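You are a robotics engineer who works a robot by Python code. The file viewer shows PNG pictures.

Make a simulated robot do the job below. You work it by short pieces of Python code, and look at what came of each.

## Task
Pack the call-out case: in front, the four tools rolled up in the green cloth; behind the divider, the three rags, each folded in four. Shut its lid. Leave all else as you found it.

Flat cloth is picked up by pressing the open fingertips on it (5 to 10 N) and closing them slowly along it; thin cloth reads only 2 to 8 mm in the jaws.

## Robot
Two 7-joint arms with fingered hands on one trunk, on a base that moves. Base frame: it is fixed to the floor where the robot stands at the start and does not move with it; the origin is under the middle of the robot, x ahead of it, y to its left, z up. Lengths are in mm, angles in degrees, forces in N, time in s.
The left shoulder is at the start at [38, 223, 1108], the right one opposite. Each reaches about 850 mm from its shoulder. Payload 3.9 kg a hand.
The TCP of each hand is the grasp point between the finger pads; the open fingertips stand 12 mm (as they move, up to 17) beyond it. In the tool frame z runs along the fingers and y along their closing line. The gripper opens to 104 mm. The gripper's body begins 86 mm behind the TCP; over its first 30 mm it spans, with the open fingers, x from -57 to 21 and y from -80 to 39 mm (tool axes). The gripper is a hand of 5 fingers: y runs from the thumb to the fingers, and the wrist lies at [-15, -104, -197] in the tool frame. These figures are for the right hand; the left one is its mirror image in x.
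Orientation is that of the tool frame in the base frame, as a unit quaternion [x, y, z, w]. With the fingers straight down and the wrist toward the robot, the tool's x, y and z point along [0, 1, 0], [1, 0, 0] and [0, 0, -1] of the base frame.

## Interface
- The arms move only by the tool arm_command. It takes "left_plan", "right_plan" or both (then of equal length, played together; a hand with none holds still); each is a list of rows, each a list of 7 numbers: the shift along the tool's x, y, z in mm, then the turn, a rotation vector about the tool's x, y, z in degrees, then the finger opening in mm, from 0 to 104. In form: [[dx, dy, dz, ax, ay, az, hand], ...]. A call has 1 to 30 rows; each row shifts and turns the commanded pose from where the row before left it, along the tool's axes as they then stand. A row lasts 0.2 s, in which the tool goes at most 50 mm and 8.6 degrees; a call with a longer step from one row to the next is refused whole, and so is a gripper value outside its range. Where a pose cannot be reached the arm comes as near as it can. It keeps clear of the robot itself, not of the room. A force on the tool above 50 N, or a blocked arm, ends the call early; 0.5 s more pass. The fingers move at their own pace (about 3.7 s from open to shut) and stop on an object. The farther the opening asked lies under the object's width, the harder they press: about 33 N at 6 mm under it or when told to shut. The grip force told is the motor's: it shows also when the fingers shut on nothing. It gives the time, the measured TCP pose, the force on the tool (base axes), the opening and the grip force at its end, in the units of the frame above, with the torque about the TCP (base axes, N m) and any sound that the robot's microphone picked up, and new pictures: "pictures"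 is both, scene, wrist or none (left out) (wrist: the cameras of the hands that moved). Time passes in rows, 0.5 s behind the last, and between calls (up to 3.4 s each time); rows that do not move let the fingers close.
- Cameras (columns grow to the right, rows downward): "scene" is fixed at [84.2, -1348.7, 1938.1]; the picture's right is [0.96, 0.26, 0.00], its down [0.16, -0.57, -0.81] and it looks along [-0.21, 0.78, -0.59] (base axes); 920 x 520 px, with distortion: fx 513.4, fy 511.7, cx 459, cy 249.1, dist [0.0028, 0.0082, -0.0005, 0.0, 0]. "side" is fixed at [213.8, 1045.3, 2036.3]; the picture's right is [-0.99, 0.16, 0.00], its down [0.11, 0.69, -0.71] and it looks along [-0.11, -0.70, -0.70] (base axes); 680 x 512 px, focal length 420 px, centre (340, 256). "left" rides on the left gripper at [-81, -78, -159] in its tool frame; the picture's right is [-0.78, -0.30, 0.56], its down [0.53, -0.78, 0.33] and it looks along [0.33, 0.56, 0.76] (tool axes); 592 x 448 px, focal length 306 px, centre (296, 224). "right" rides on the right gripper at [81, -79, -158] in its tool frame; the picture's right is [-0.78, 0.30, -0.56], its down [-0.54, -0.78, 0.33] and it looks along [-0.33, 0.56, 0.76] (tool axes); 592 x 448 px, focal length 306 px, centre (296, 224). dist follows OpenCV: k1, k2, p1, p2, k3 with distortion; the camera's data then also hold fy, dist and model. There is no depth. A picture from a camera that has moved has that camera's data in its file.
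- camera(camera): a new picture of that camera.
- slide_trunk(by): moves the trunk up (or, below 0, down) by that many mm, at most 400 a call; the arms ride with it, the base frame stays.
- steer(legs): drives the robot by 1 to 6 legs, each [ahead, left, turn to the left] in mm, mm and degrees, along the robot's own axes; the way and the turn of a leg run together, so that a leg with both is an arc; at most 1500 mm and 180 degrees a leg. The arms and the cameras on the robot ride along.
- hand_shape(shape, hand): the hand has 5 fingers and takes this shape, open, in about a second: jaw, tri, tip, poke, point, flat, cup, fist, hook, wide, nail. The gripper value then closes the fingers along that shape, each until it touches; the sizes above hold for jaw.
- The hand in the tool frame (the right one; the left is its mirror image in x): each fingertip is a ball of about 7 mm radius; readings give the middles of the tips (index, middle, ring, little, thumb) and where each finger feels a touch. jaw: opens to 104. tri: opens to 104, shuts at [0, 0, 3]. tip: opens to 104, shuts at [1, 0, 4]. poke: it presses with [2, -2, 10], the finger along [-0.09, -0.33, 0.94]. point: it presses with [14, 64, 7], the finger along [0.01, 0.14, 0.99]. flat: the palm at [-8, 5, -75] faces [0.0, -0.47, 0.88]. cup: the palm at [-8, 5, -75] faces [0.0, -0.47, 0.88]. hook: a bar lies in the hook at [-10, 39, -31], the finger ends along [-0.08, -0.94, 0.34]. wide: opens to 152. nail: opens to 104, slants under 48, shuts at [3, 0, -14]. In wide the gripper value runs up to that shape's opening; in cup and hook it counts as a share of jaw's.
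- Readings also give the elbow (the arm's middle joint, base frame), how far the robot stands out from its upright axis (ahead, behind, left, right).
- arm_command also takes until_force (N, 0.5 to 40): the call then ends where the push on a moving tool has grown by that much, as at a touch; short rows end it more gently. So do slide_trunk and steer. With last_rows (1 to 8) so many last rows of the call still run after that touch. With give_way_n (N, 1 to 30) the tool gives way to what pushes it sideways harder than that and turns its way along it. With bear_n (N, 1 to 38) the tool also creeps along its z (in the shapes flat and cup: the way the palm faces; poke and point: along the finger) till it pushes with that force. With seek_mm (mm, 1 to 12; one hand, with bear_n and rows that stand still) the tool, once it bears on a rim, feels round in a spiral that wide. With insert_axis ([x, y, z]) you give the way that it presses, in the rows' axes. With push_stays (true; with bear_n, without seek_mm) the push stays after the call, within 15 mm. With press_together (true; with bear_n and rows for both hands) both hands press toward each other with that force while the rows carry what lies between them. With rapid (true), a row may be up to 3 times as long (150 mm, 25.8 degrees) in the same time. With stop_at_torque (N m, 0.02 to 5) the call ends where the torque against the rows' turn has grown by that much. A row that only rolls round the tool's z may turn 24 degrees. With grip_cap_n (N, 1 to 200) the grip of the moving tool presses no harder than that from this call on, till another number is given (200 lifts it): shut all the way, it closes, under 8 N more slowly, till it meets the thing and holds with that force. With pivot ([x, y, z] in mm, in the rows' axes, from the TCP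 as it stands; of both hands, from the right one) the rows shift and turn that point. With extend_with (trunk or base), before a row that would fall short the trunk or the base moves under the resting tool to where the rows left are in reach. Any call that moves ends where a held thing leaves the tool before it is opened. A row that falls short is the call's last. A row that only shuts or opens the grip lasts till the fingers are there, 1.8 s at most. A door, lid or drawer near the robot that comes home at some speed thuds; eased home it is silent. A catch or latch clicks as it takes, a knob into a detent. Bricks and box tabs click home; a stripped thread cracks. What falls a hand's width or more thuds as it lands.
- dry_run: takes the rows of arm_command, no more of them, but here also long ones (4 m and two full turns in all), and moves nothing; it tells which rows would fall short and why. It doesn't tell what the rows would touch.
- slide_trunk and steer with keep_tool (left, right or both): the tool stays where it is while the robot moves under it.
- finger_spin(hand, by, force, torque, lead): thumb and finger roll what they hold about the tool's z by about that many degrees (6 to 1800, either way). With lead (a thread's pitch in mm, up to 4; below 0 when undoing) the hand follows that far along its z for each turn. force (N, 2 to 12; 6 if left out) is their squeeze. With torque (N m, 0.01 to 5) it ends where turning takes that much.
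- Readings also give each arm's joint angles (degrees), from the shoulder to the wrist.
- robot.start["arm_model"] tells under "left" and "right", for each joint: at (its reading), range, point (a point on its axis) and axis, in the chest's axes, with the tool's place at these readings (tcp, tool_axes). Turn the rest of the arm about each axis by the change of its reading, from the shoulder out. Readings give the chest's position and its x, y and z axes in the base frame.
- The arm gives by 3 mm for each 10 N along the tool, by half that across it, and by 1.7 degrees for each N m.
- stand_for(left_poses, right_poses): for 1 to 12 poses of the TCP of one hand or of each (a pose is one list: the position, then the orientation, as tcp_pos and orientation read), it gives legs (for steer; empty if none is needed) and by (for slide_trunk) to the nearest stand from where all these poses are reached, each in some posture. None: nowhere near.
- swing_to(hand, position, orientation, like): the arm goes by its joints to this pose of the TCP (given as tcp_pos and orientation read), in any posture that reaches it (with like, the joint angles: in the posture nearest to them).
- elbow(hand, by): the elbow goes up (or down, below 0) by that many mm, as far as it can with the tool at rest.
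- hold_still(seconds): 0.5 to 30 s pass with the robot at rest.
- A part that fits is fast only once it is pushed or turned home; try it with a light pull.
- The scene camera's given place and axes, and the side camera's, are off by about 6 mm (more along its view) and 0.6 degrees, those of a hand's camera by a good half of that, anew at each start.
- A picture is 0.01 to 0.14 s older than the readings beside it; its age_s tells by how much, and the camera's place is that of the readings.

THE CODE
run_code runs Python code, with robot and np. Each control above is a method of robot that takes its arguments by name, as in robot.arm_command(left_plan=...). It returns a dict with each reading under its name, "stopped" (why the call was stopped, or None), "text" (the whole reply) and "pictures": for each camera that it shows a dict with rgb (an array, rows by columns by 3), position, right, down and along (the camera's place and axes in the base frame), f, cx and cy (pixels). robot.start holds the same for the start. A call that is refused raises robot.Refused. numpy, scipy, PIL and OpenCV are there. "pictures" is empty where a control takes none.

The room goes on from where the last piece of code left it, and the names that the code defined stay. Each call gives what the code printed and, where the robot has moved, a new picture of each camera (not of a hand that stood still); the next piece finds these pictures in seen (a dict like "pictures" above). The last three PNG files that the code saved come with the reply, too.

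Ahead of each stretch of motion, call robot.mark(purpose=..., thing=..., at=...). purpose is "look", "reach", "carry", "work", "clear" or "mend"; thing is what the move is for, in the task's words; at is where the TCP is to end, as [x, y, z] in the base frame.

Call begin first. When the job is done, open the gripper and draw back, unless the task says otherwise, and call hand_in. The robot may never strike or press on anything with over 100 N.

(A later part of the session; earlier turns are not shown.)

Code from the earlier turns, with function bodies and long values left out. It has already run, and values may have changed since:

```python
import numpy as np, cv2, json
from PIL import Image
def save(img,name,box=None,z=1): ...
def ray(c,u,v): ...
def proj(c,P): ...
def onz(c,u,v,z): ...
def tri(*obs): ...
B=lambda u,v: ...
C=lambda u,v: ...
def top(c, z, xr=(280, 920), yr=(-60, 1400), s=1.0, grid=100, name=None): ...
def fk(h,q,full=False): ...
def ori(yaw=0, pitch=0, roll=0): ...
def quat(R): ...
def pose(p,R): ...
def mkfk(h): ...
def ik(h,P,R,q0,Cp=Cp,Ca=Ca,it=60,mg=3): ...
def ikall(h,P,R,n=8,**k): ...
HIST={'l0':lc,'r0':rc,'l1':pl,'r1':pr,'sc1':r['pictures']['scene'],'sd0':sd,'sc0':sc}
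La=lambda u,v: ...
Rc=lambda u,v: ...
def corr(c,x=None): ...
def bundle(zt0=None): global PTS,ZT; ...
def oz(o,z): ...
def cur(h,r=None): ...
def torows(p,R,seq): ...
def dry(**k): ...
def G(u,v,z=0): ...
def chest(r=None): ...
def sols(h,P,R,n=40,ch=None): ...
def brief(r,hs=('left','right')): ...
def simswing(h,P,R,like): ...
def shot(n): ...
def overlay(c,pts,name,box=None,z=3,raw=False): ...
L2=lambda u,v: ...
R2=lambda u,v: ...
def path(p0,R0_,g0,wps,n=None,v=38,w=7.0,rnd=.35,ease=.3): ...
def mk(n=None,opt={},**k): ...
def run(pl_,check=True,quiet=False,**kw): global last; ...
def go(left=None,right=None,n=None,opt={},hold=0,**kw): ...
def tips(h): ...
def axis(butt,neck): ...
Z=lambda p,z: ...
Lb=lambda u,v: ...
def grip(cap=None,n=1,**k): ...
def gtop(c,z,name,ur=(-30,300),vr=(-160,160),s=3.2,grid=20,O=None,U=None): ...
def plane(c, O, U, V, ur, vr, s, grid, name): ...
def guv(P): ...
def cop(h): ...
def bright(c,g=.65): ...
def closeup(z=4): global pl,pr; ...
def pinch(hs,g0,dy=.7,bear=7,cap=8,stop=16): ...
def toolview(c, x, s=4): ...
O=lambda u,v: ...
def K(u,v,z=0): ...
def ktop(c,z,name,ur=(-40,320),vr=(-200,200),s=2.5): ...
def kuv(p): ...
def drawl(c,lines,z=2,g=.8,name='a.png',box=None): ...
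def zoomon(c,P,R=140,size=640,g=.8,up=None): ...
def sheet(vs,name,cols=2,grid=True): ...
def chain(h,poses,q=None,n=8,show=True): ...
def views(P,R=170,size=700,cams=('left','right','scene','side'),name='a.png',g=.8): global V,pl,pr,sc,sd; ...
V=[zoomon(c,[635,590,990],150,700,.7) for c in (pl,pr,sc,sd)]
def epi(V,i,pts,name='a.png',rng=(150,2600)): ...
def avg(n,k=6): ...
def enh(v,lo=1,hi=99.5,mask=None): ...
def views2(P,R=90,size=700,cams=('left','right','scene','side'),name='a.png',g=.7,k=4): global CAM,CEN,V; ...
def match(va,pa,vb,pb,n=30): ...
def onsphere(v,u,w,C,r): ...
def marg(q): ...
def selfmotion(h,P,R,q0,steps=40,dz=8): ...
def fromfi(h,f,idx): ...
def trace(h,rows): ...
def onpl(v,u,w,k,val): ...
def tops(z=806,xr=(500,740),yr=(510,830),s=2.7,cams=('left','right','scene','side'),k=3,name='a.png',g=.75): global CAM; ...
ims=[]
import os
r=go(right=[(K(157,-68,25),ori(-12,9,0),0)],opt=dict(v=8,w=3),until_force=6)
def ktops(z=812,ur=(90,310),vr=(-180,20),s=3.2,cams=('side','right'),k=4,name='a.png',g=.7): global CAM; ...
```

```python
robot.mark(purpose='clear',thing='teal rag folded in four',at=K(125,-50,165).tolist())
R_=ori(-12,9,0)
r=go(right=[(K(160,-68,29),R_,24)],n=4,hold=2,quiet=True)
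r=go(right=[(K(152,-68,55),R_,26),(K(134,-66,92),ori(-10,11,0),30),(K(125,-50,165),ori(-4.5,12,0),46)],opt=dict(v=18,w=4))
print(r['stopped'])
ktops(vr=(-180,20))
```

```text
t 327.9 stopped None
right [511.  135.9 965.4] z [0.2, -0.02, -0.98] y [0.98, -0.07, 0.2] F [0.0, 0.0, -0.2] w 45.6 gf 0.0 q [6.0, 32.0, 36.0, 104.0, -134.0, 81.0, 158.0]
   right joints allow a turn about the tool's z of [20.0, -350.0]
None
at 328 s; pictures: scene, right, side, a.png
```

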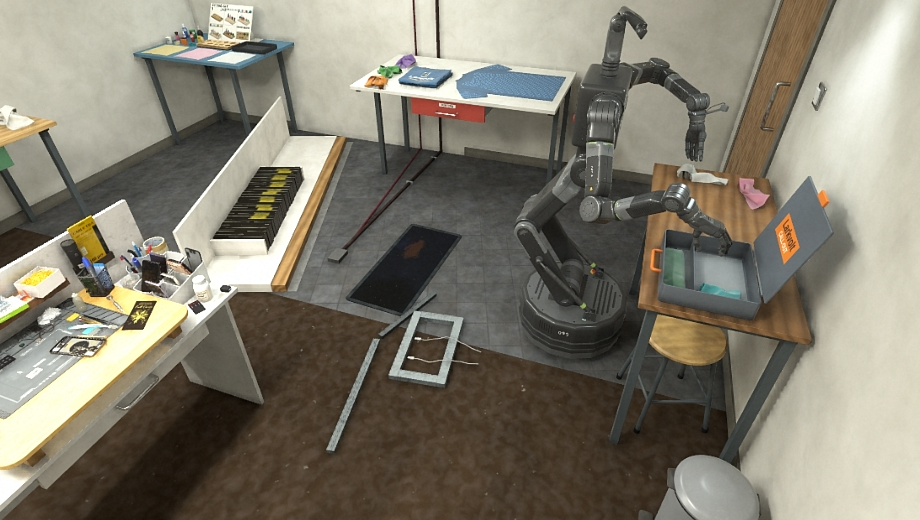

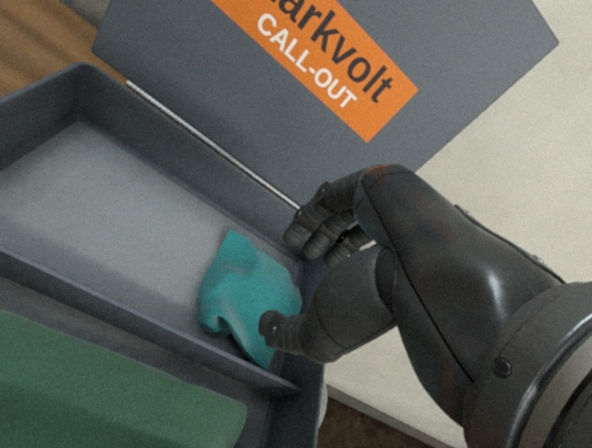

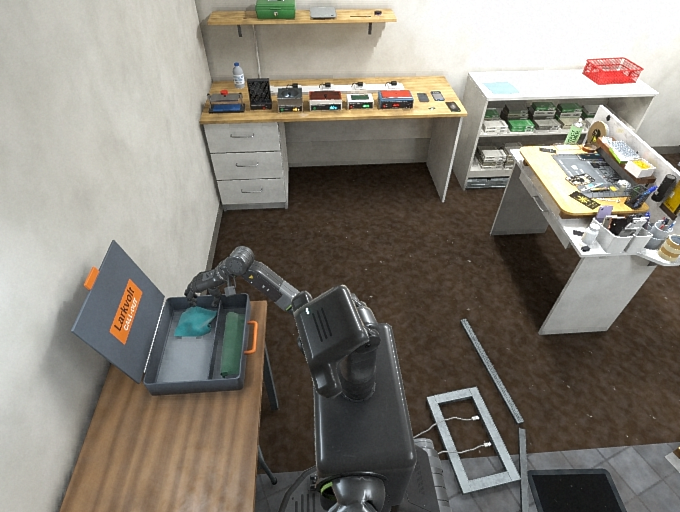

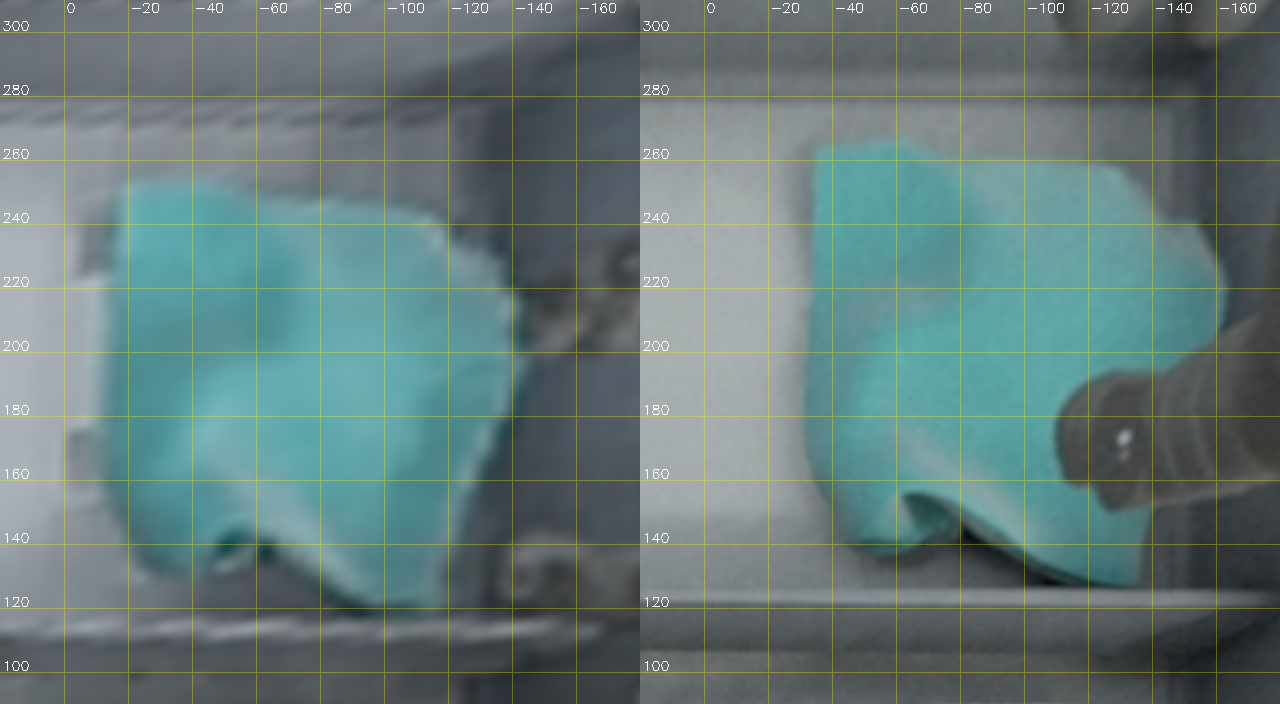

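```python
views2(K(190,-85,15),R=95,size=700,cams=('right','side','scene'),k=8)
HIST['teal_in']=dict(CAM)
```

```text
at 328 s; pictures: a.png
```

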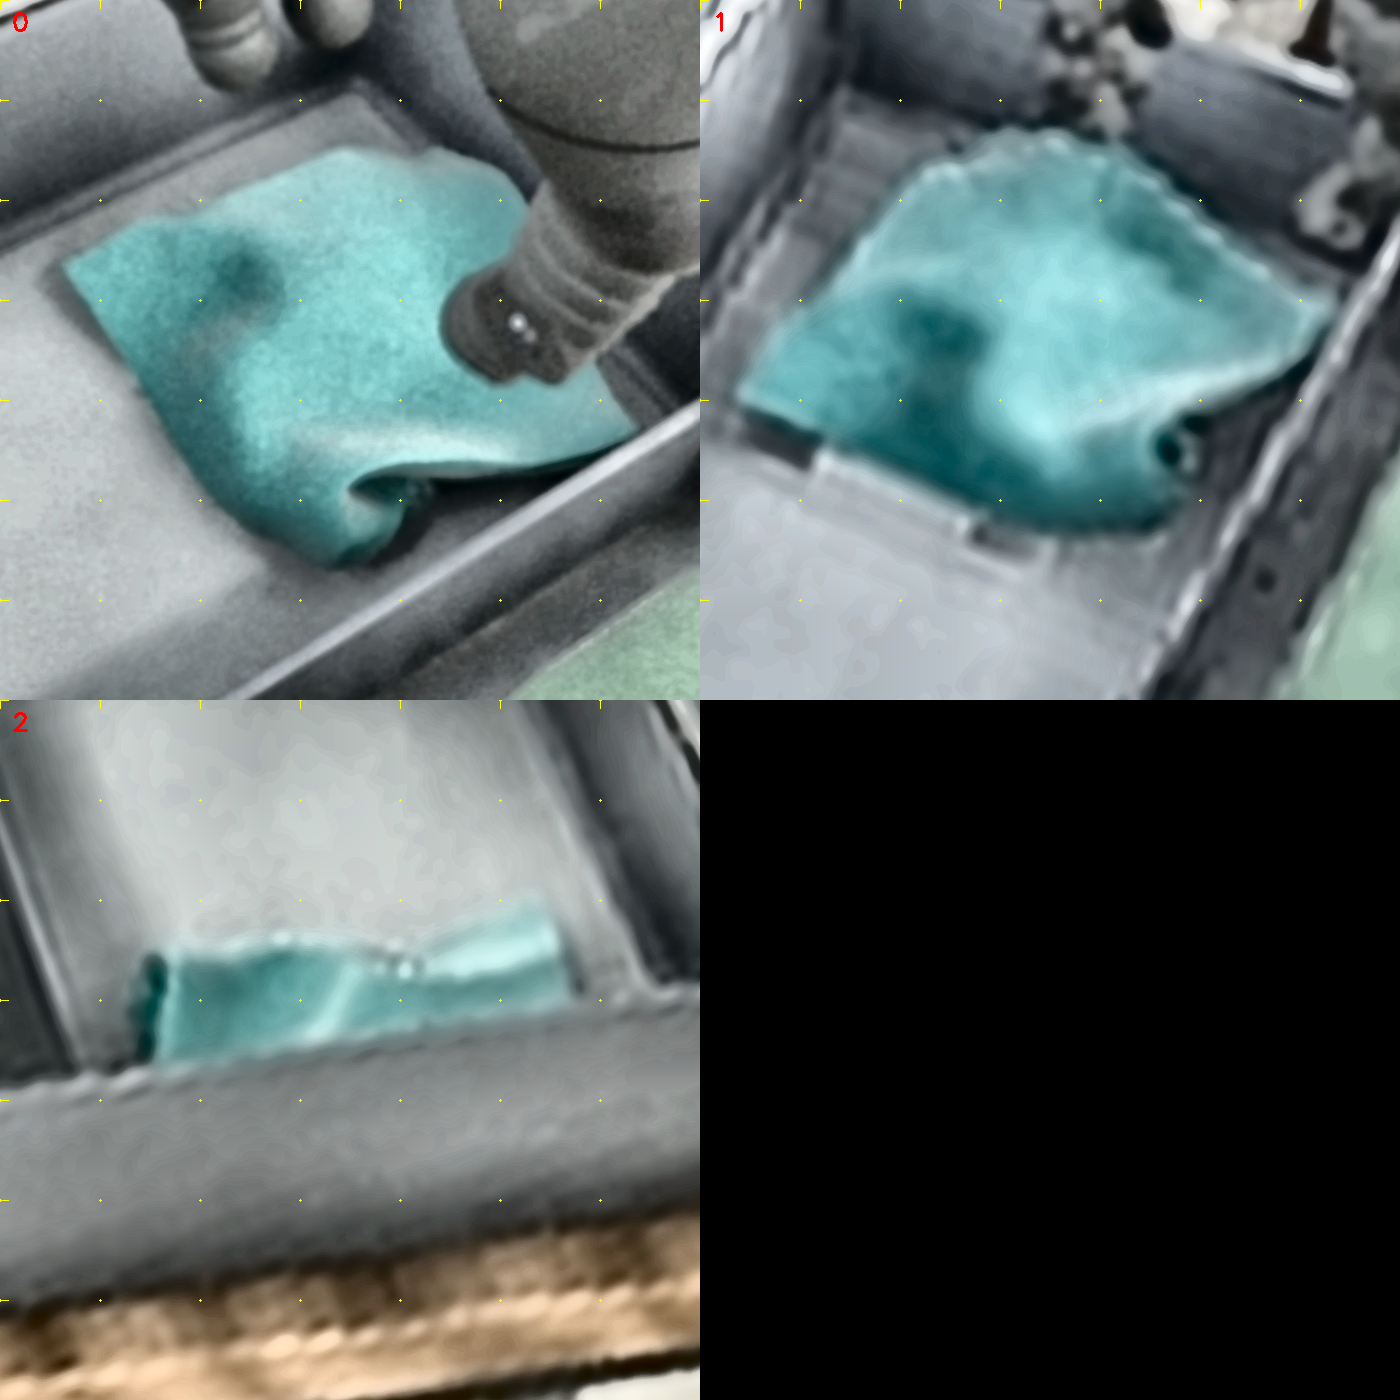

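```python
for nm,(u,v) in dict(tip=(432,490),bulge=(338,567),b2=(400,528),leftfar=(63,265),nearright=(637,428),le=(230,518)).items():
    print(nm,kuv(onz(V[0],u,v,806)))
print(kuv(tri((V[0],352,492),(V[1],452,445))[0]) if isinstance(tri((V[0],352,492),(V[1],452,445)),tuple) else tri((V[0],352,492),(V[1],452,445)))
v_=enh(zoomon(CAM['right'],K(148,-62,15),45,900,.5));sheet([v_],'a.png',cols=1)
```

```text
tip [146.2 -81.2   6. ]
bulge [141.4 -48.7   6. ]
b2 [141.8 -67.9   6. ]
leftfar [268.1 -36.1   6. ]
nearright [ 130.9 -138.1    6. ]
le [168.5 -33.4   6. ]
[146.6 -56.3  28.8]
at 328 s; pictures: a.png
```

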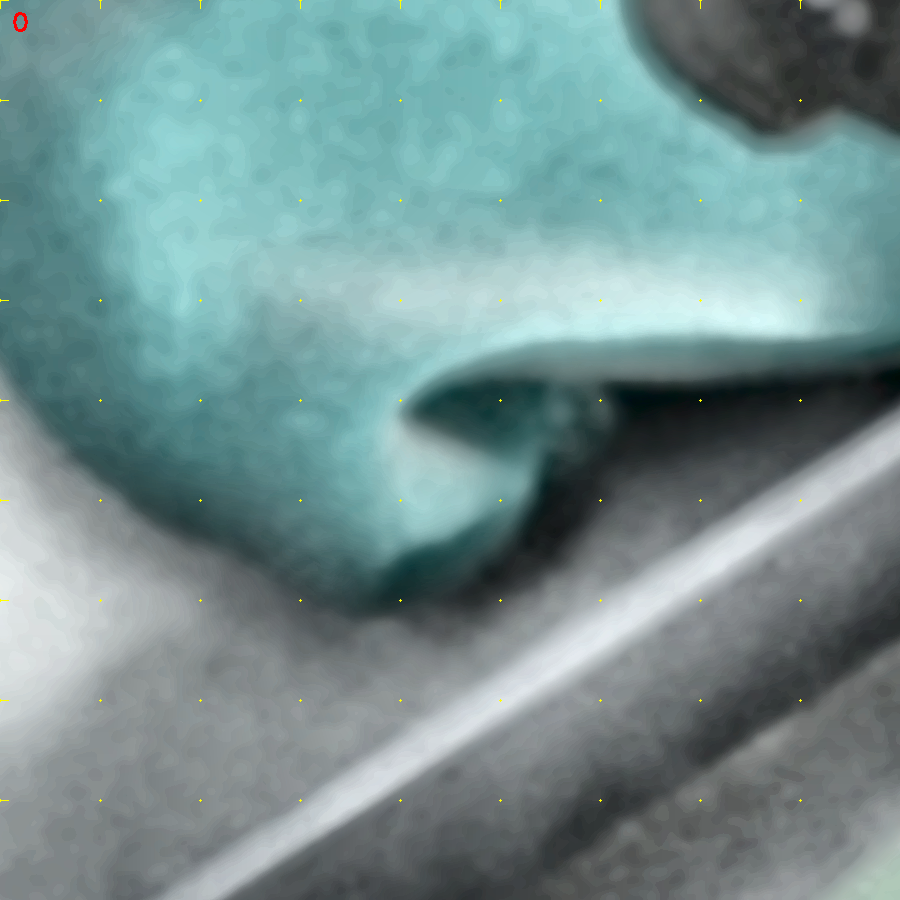

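```python
R_=ori(-4.5,11,0)
def th(u,v,z,R=R_): return K(u,v,z)-R@np.array([0,-60,2.])
robot.mark(purpose='mend',thing='curled corner of the teal rag',at=th(134,-84,15).tolist())
r=go(right=[(th(130,-80,75),R_,104,9),(th(133,-84,40),R_,104,3)],opt=dict(v=18,w=4),hold=1)
print([kuv(t) for t in tips('right')])
views2(K(165,-75,25),R=85,size=640,cams=('right','side'),k=4)
```

```text
t 330.8 stopped None
right [574.5  95.5 853.1] z [0.19, -0.01, -0.98] y [0.98, -0.08, 0.19] F [-0.3, -0.6, -0.3] w 98.4 gf 0.0 q [15.0, 30.0, 28.0, 75.0, -135.0, 62.0, 144.0]
   right joints allow a turn about the tool's z of [20.0, -70.0]
[array([250.2, -78.6,  61.1]), array([250.2, -95.5,  59.8]), array([ 249.9, -113.2,   63.8]), array([ 242.1, -127.1,   81.1]), array([133.3, -85. ,  40. ])]
at 331 s; pictures: scene, right, side, a.png
```

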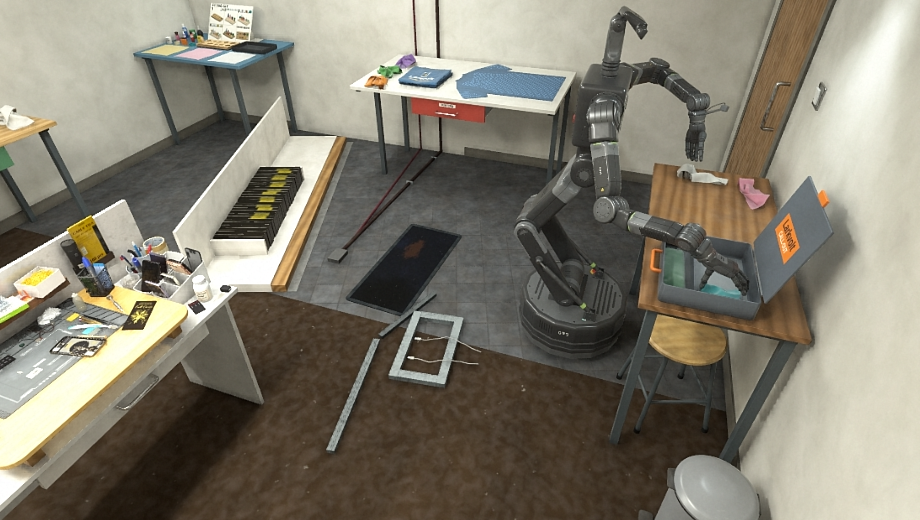

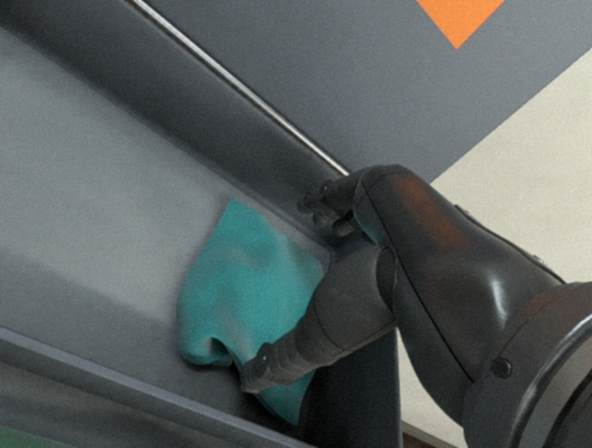

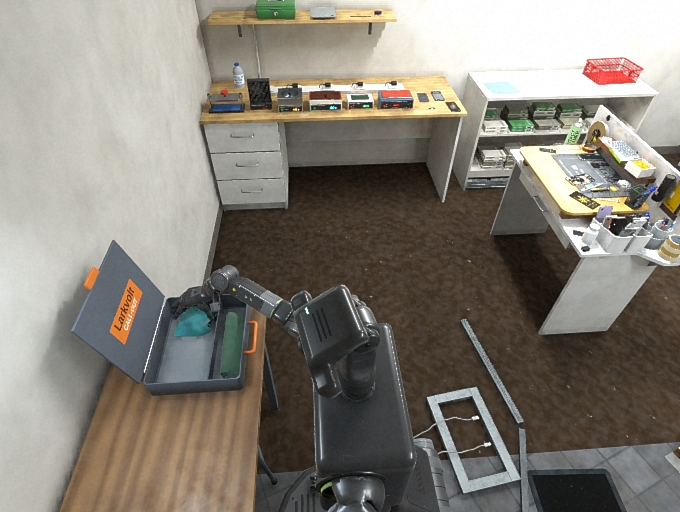

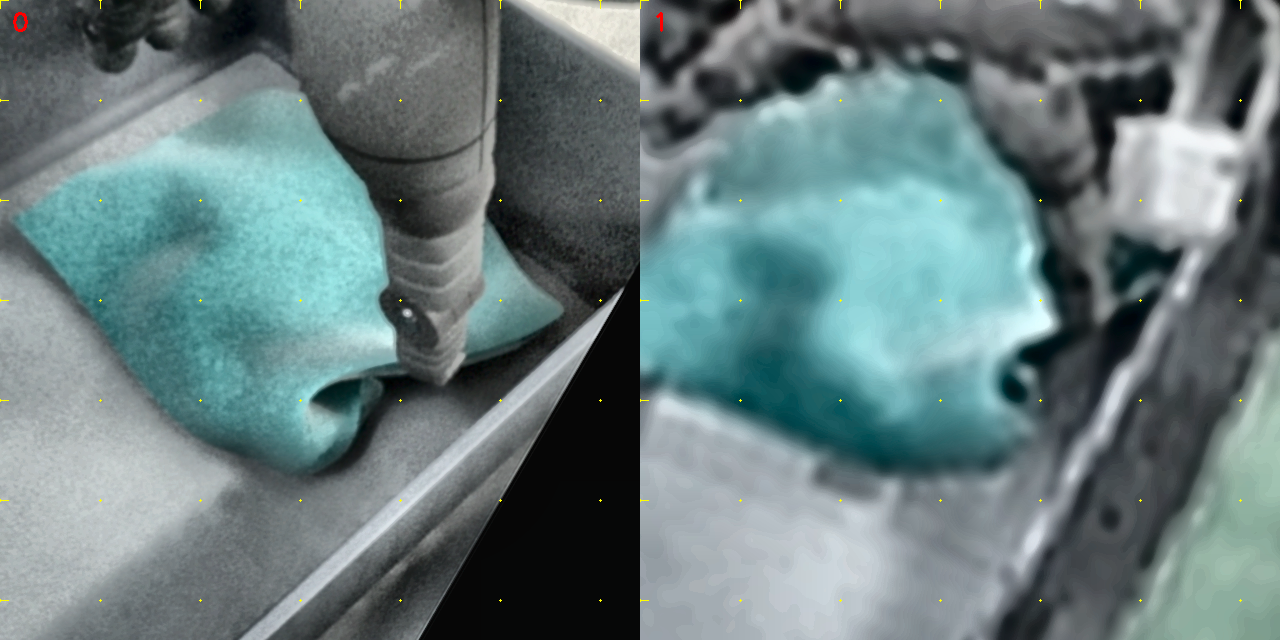

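```python
va=zoomon(HIST['teal_in']['right'],K(190,-85,15),95,700,.7)
P=match(va,[(352,492),(375,473),(420,465),(470,466),(520,468),(580,452),(637,428)],V[0],[(310,403),(322,385),(345,374),(395,368),(465,355),(520,338),(562,316)])
print(np.array([kuv(p) for p in P]))
print(kuv(tri((va,432,490),(V[0],382,385))[0]),tri((va,432,490),(V[0],382,385))[1])
# divider top seen in the right picture
for uv in [(250,632),(420,472),(610,305)]:print(kuv(onz(V[0],*uv,850)))
```

```text
(352, 492) [535. 125. 821.] [0.0, 0.0] [311. 401.]
(375, 473) [534. 119. 826.] [0.0, 0.0] [332. 380.]
(420, 465) [522. 115. 842.] [0.0, 0.0] [381. 370.]
(470, 466) [519. 101. 830.] [0.0, 0.0] [424. 363.]
(520, 468) [520.  80. 807.] [0.0, 0.0] [458. 356.]
(580, 452) [506.  76. 828.] [0.0, 0.0] [523. 336.]
(637, 428) [505.  55. 818.] [1.2, 1.2] [562. 316.]
[[ 150.1  -58.6   21.2]
 [ 149.1  -64.8   26. ]
 [ 137.5  -69.2   41.6]
 [ 135.8  -83.5   30.2]
 [ 138.4 -104.     6.6]
 [ 125.  -109.3   27.7]
 [ 125.3 -130.1   17.9]]
[146.3 -81.4   6. ] [0.2, 0.2]
[111.8 -10.3  50. ]
[112.5 -54.9  50. ]
[ 111.5 -116.5   50. ]
at 331 s; pictures: none, as the robot has not moved
```

```python
robot.mark(purpose='mend',thing='curled corner of the teal rag',at=th(130,-22,16).tolist())
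r=go(right=[(th(127,-82,34),R_,104),(th(127,-82,14.5),R_,104),(th(143,-80,14),R_,104),(th(144,-60,14),R_,104),(th(137,-38,14),R_,104),(th(129,-20,16),R_,104)],opt=dict(v=5,w=4,ease=.1),until_force=5)
print(r['stopped'],[kuv(t) for t in tips('right')])
views2(K(175,-60,20),R=95,size=640,cams=('right','side'),k=4)
```

```text
t 336.0 stopped None
right [575.6 161.1 829.6] z [0.19, -0.02, -0.98] y [0.98, -0.08, 0.19] F [-0.3, 0.2, -0.3] w 98.4 gf 0.1 q [10.0, 22.0, 25.0, 84.0, -142.0, 60.0, 150.0]
   right joints allow a turn about the tool's z of [20.0, -100.0]
None [array([246.2, -13.6,  37.5]), array([246.1, -30.5,  36.3]), array([245.6, -48.2,  40.3]), array([238.7, -62.9,  57. ]), array([129.2, -19. ,  16.6])]
at 336 s; pictures: scene, right, side, a.png
```

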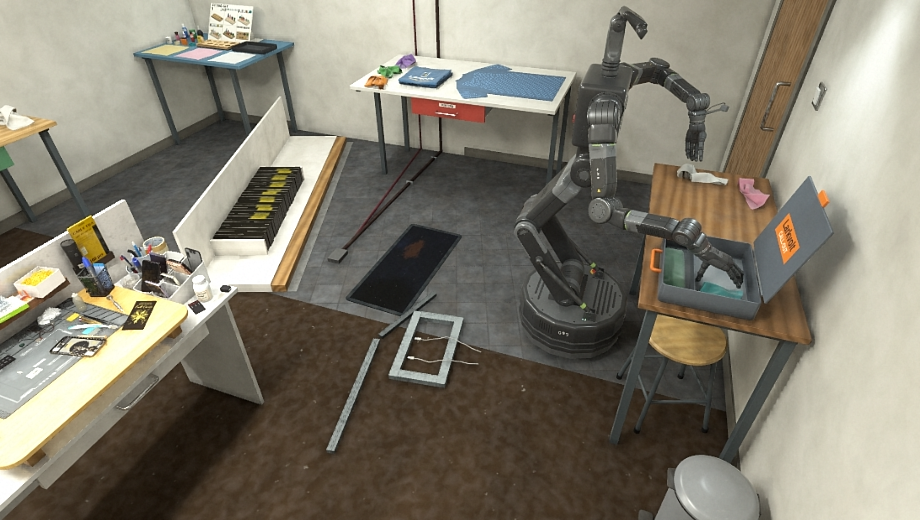

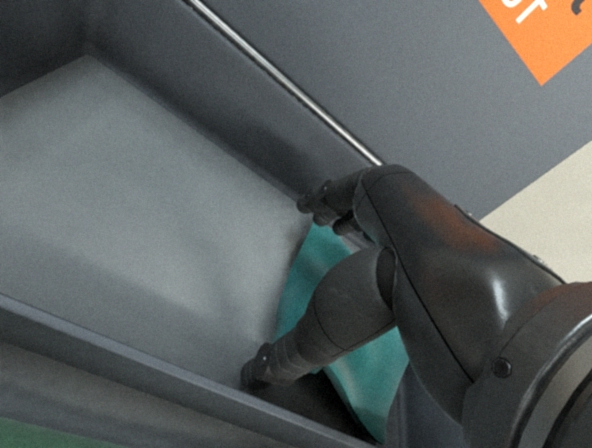

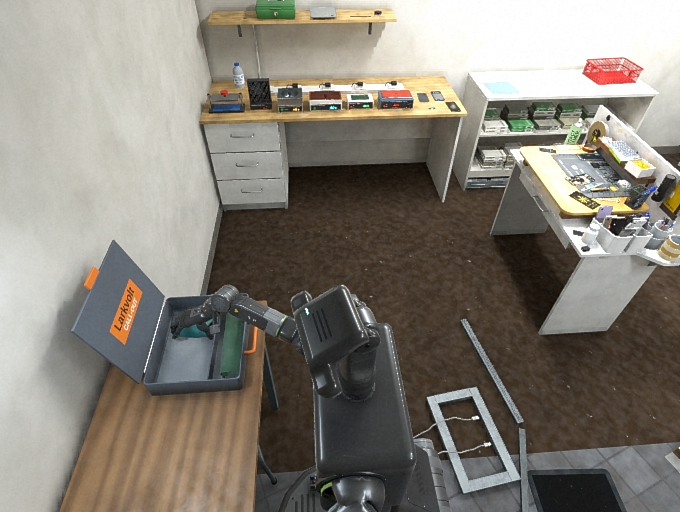

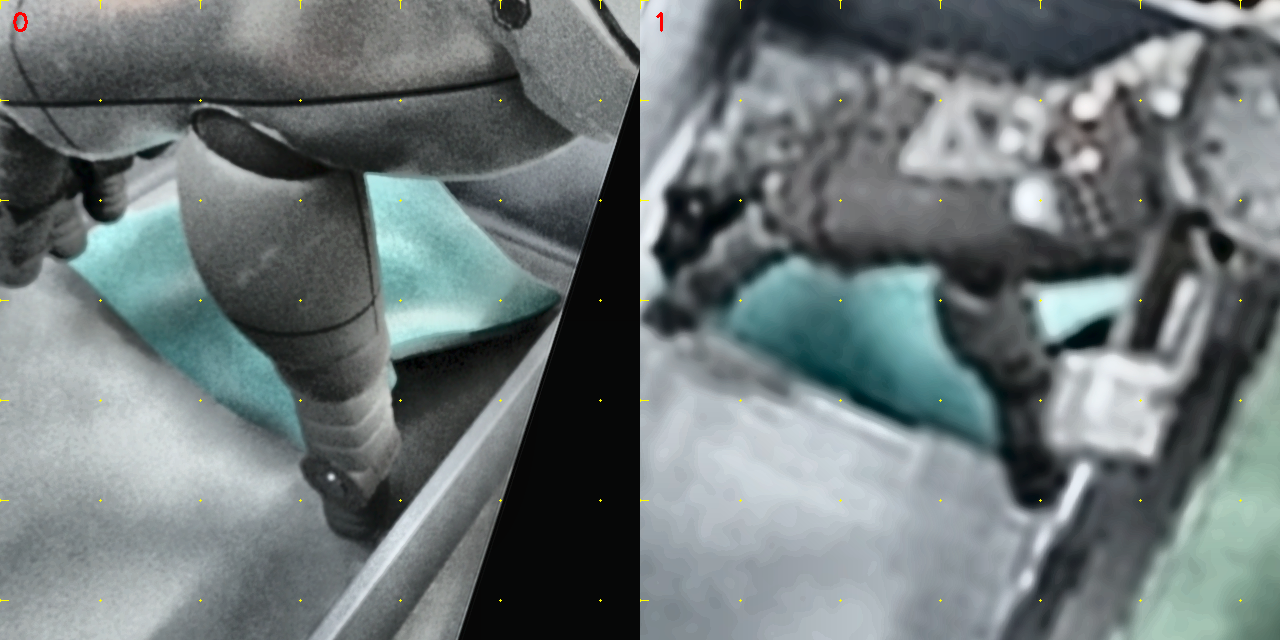

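```python
robot.mark(purpose='clear',thing='teal rag',at=K(160,40,190).tolist())
r=go(right=[(th(130,-8,60),R_,100),(K(175,10,130),ori(-4.5,14,0),80),(K(160,40,190),ori(-4.5,20,0),60)],opt=dict(v=28,w=5))
ktops(vr=(-180,20))
```

```text
t 338.4 stopped None
right [552.1 221.5 989.5] z [0.34, -0.03, -0.94] y [0.94, -0.08, 0.34] F [-0.3, 0.0, -0.4] w 60.4 gf 0.0 q [10.0, 20.0, 30.0, 116.0, -145.0, 78.0, 164.0]
   right joints allow a turn about the tool's z of [10.0, -360.0]
at 338 s; pictures: scene, right, side, a.png
```

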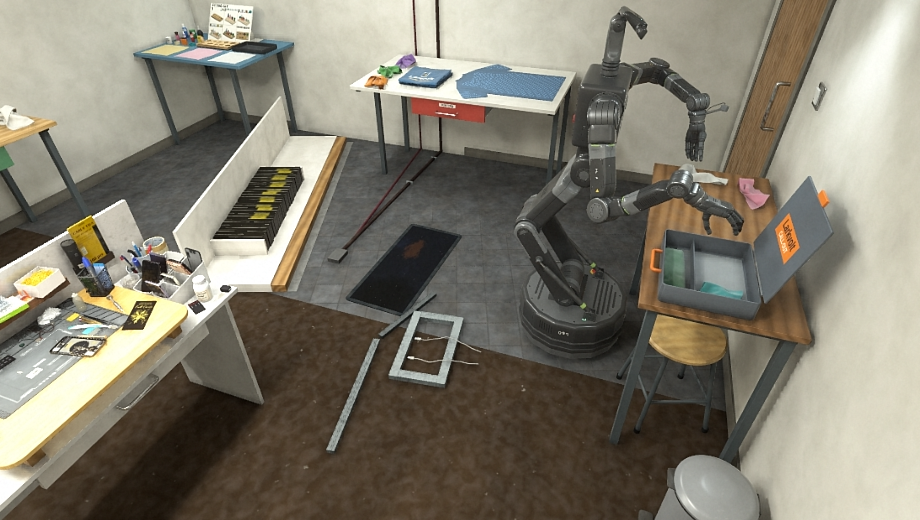

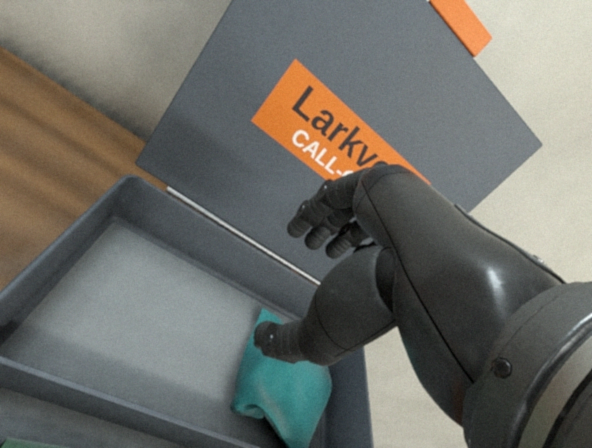

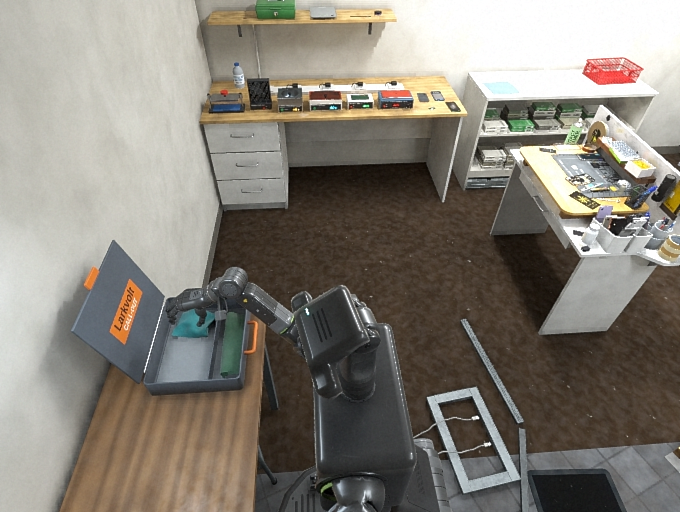

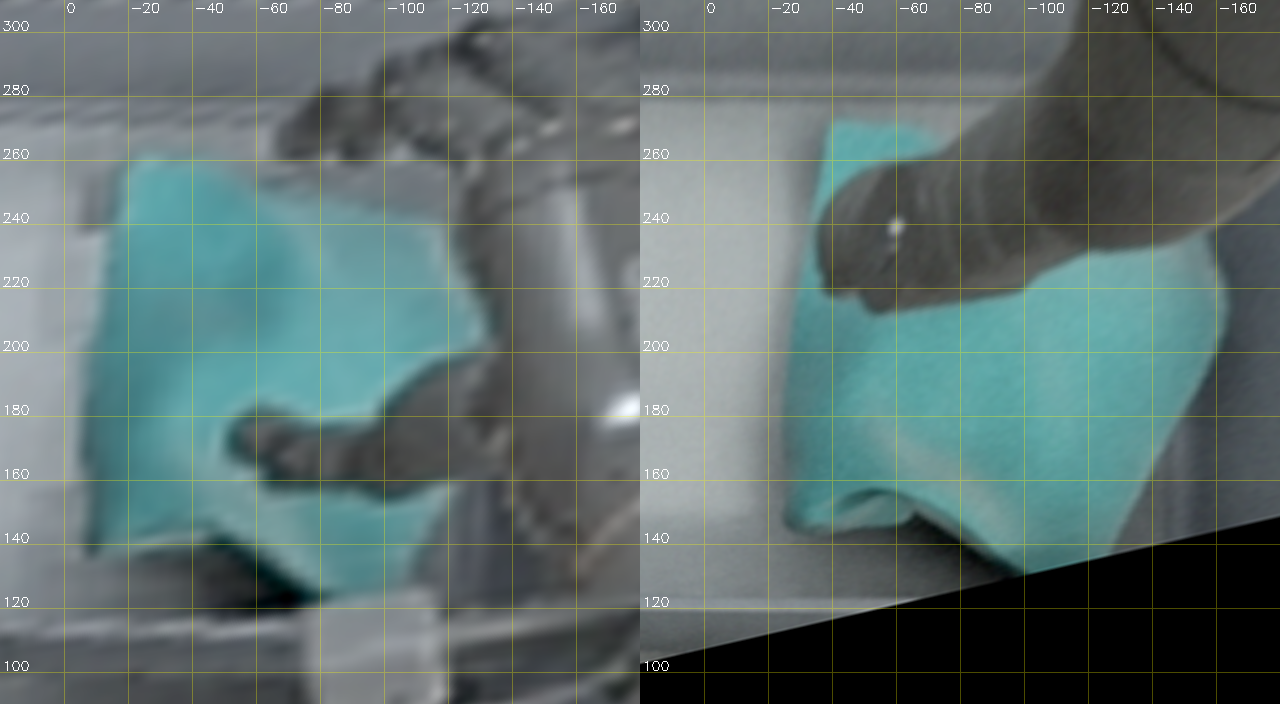

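```python
CAM={c:avg(c,12) for c in ('right','side','scene')}
HIST['teal_in2']=dict(CAM)
V=[enh(zoomon(CAM['right'],K(150,-50,15),45,700,.5)),enh(zoomon(CAM['right'],K(195,-80,15),95,700,.6)),enh(zoomon(CAM['side'],K(195,-80,15),95,700,.6)),enh(zoomon(CAM['scene'],K(195,-60,15),95,700,.6))]
sheet(V,'a.png')
```

```text
at 338 s; pictures: a.png
```

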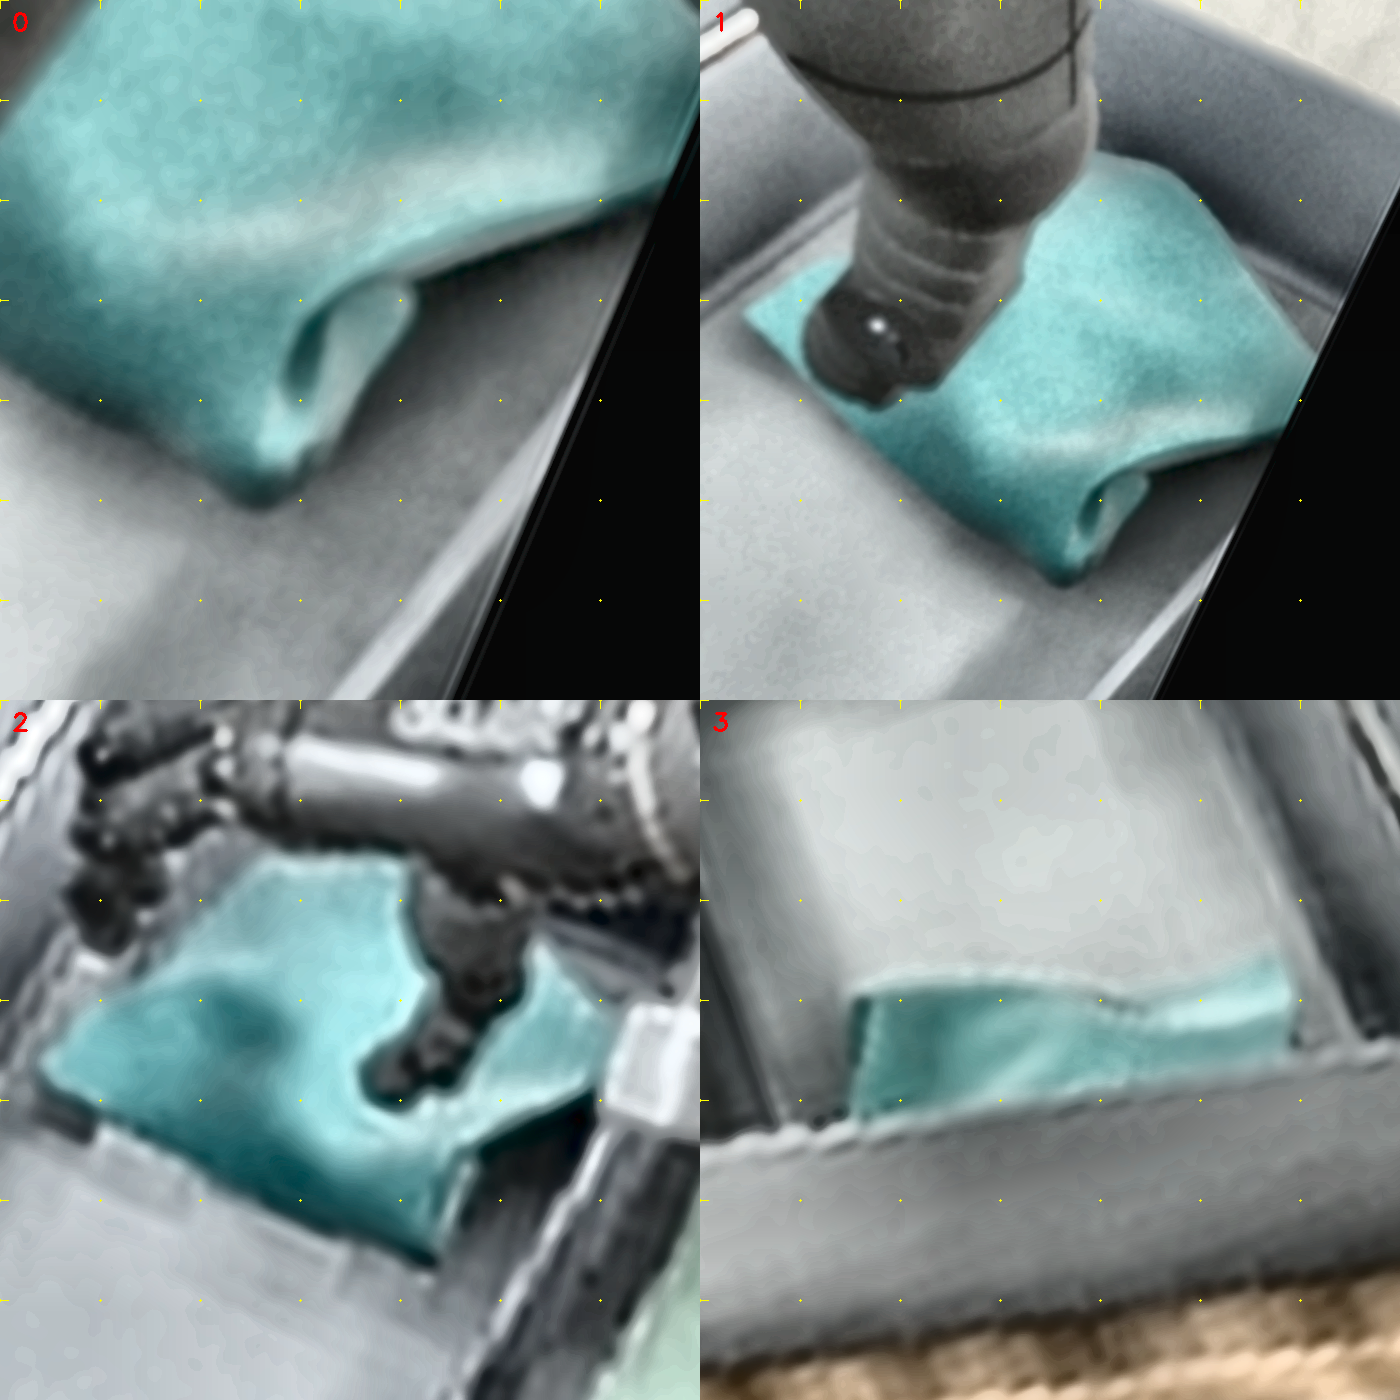

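```python
R_=ori(-4.5,12,0)
robot.mark(purpose='mend',thing='tucked corner of the teal rag',at=K(165,-46,27).tolist())
r=go(right=[(K(160,-40,85),R_,38),(K(163,-46,45),R_,38)],opt=dict(v=28,w=5),hold=1)
print([kuv(t) for t in tips('right')])
views2(K(158,-50,25),R=60,size=640,cams=('right','side','scene'),k=4)
```

```text
t 340.8 stopped None
right [549.7 136.3 846. ] z [0.21, -0.02, -0.98] y [0.97, -0.07, 0.21] F [-0.1, 0.0, -0.2] w 37.6 gf 0.1 q [8.0, 23.0, 32.0, 87.0, -138.0, 64.0, 145.0]
   right joints allow a turn about the tool's z of [20.0, -360.0]
[array([190. , -39.9,  47.8]), array([190.5, -56.7,  47.8]), array([190.3, -73. ,  50.5]), array([189.9, -89. ,  63.8]), array([138.7, -46. ,  37.8])]
at 341 s; pictures: scene, right, side, a.png
```

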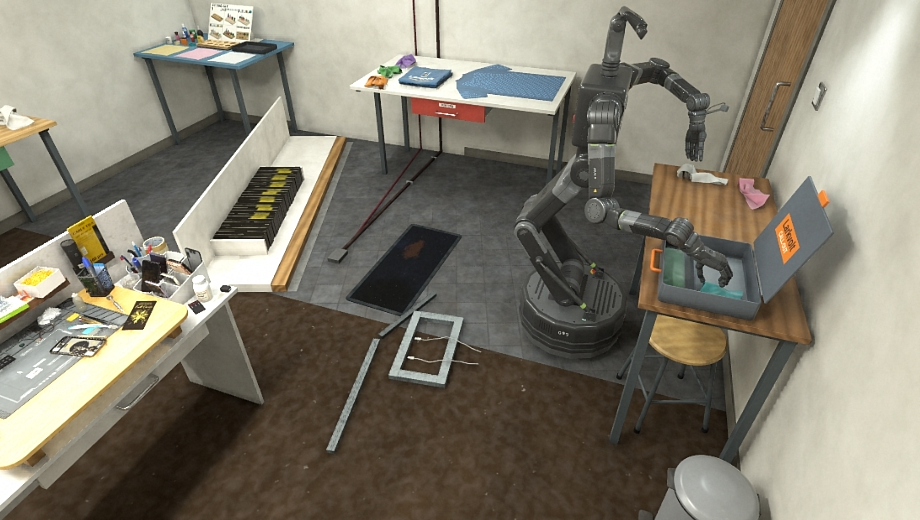

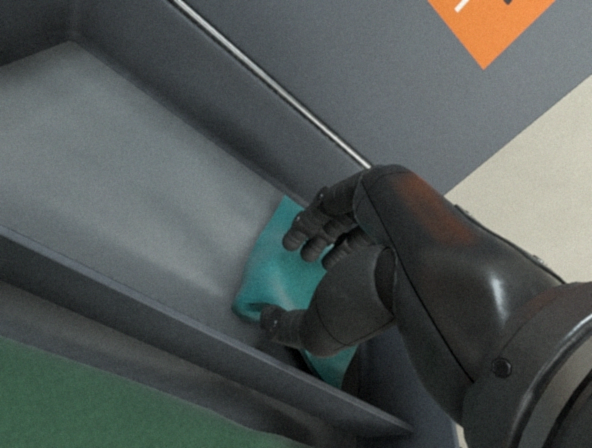

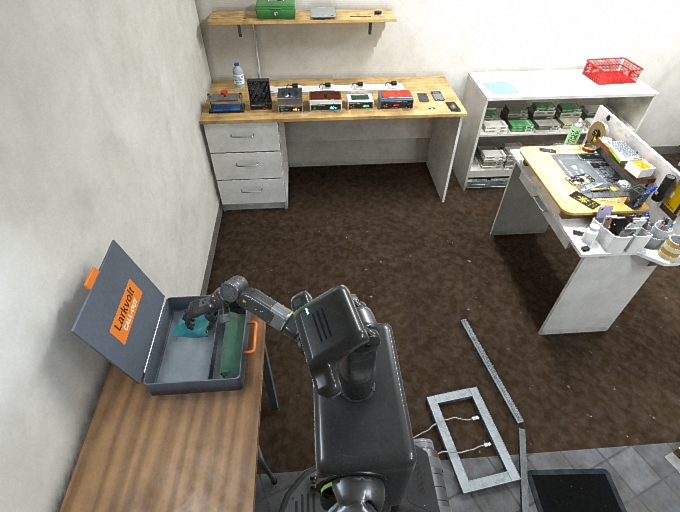

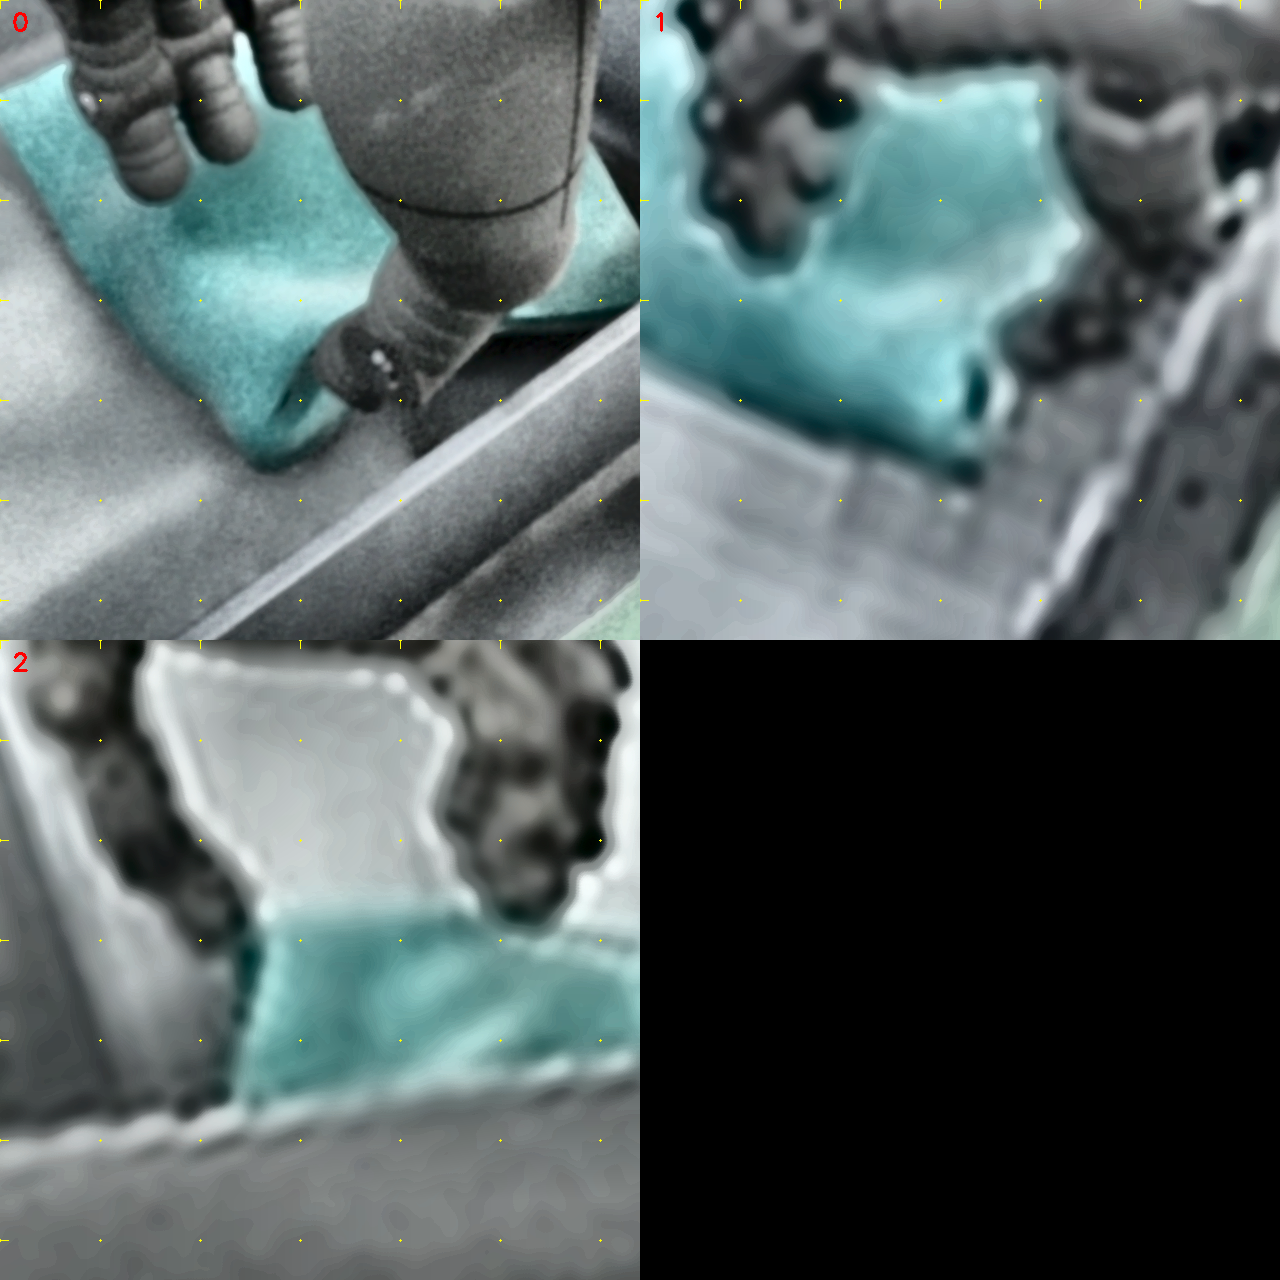

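```python
r=go(right=[(K(163,-47,29.5),R_,38)],n=3,quiet=True,until_force=4)
print(r['stopped'])
r=grip(cap=6,n=2,right=0)
views2(K(158,-50,25),R=70,size=640,cams=('right','side','scene'),k=4)
```

```text
None
t 344.7 stopped None
right [548.8 135.  829.6] z [0.21, -0.02, -0.98] y [0.97, -0.07, 0.21] F [-0.1, 0.3, 0.8] w 0.0 gf 5.9 q [8.0, 22.0, 32.0, 84.0, -138.0, 62.0, 143.0]
   right joints allow a turn about the tool's z of [20.0, -110.0]
   left_mean force [-0.41, -0.57, 0.26]
   right_mean force [-0.17, 0.25, 0.29]
at 345 s; pictures: scene, right, side, a.png
```

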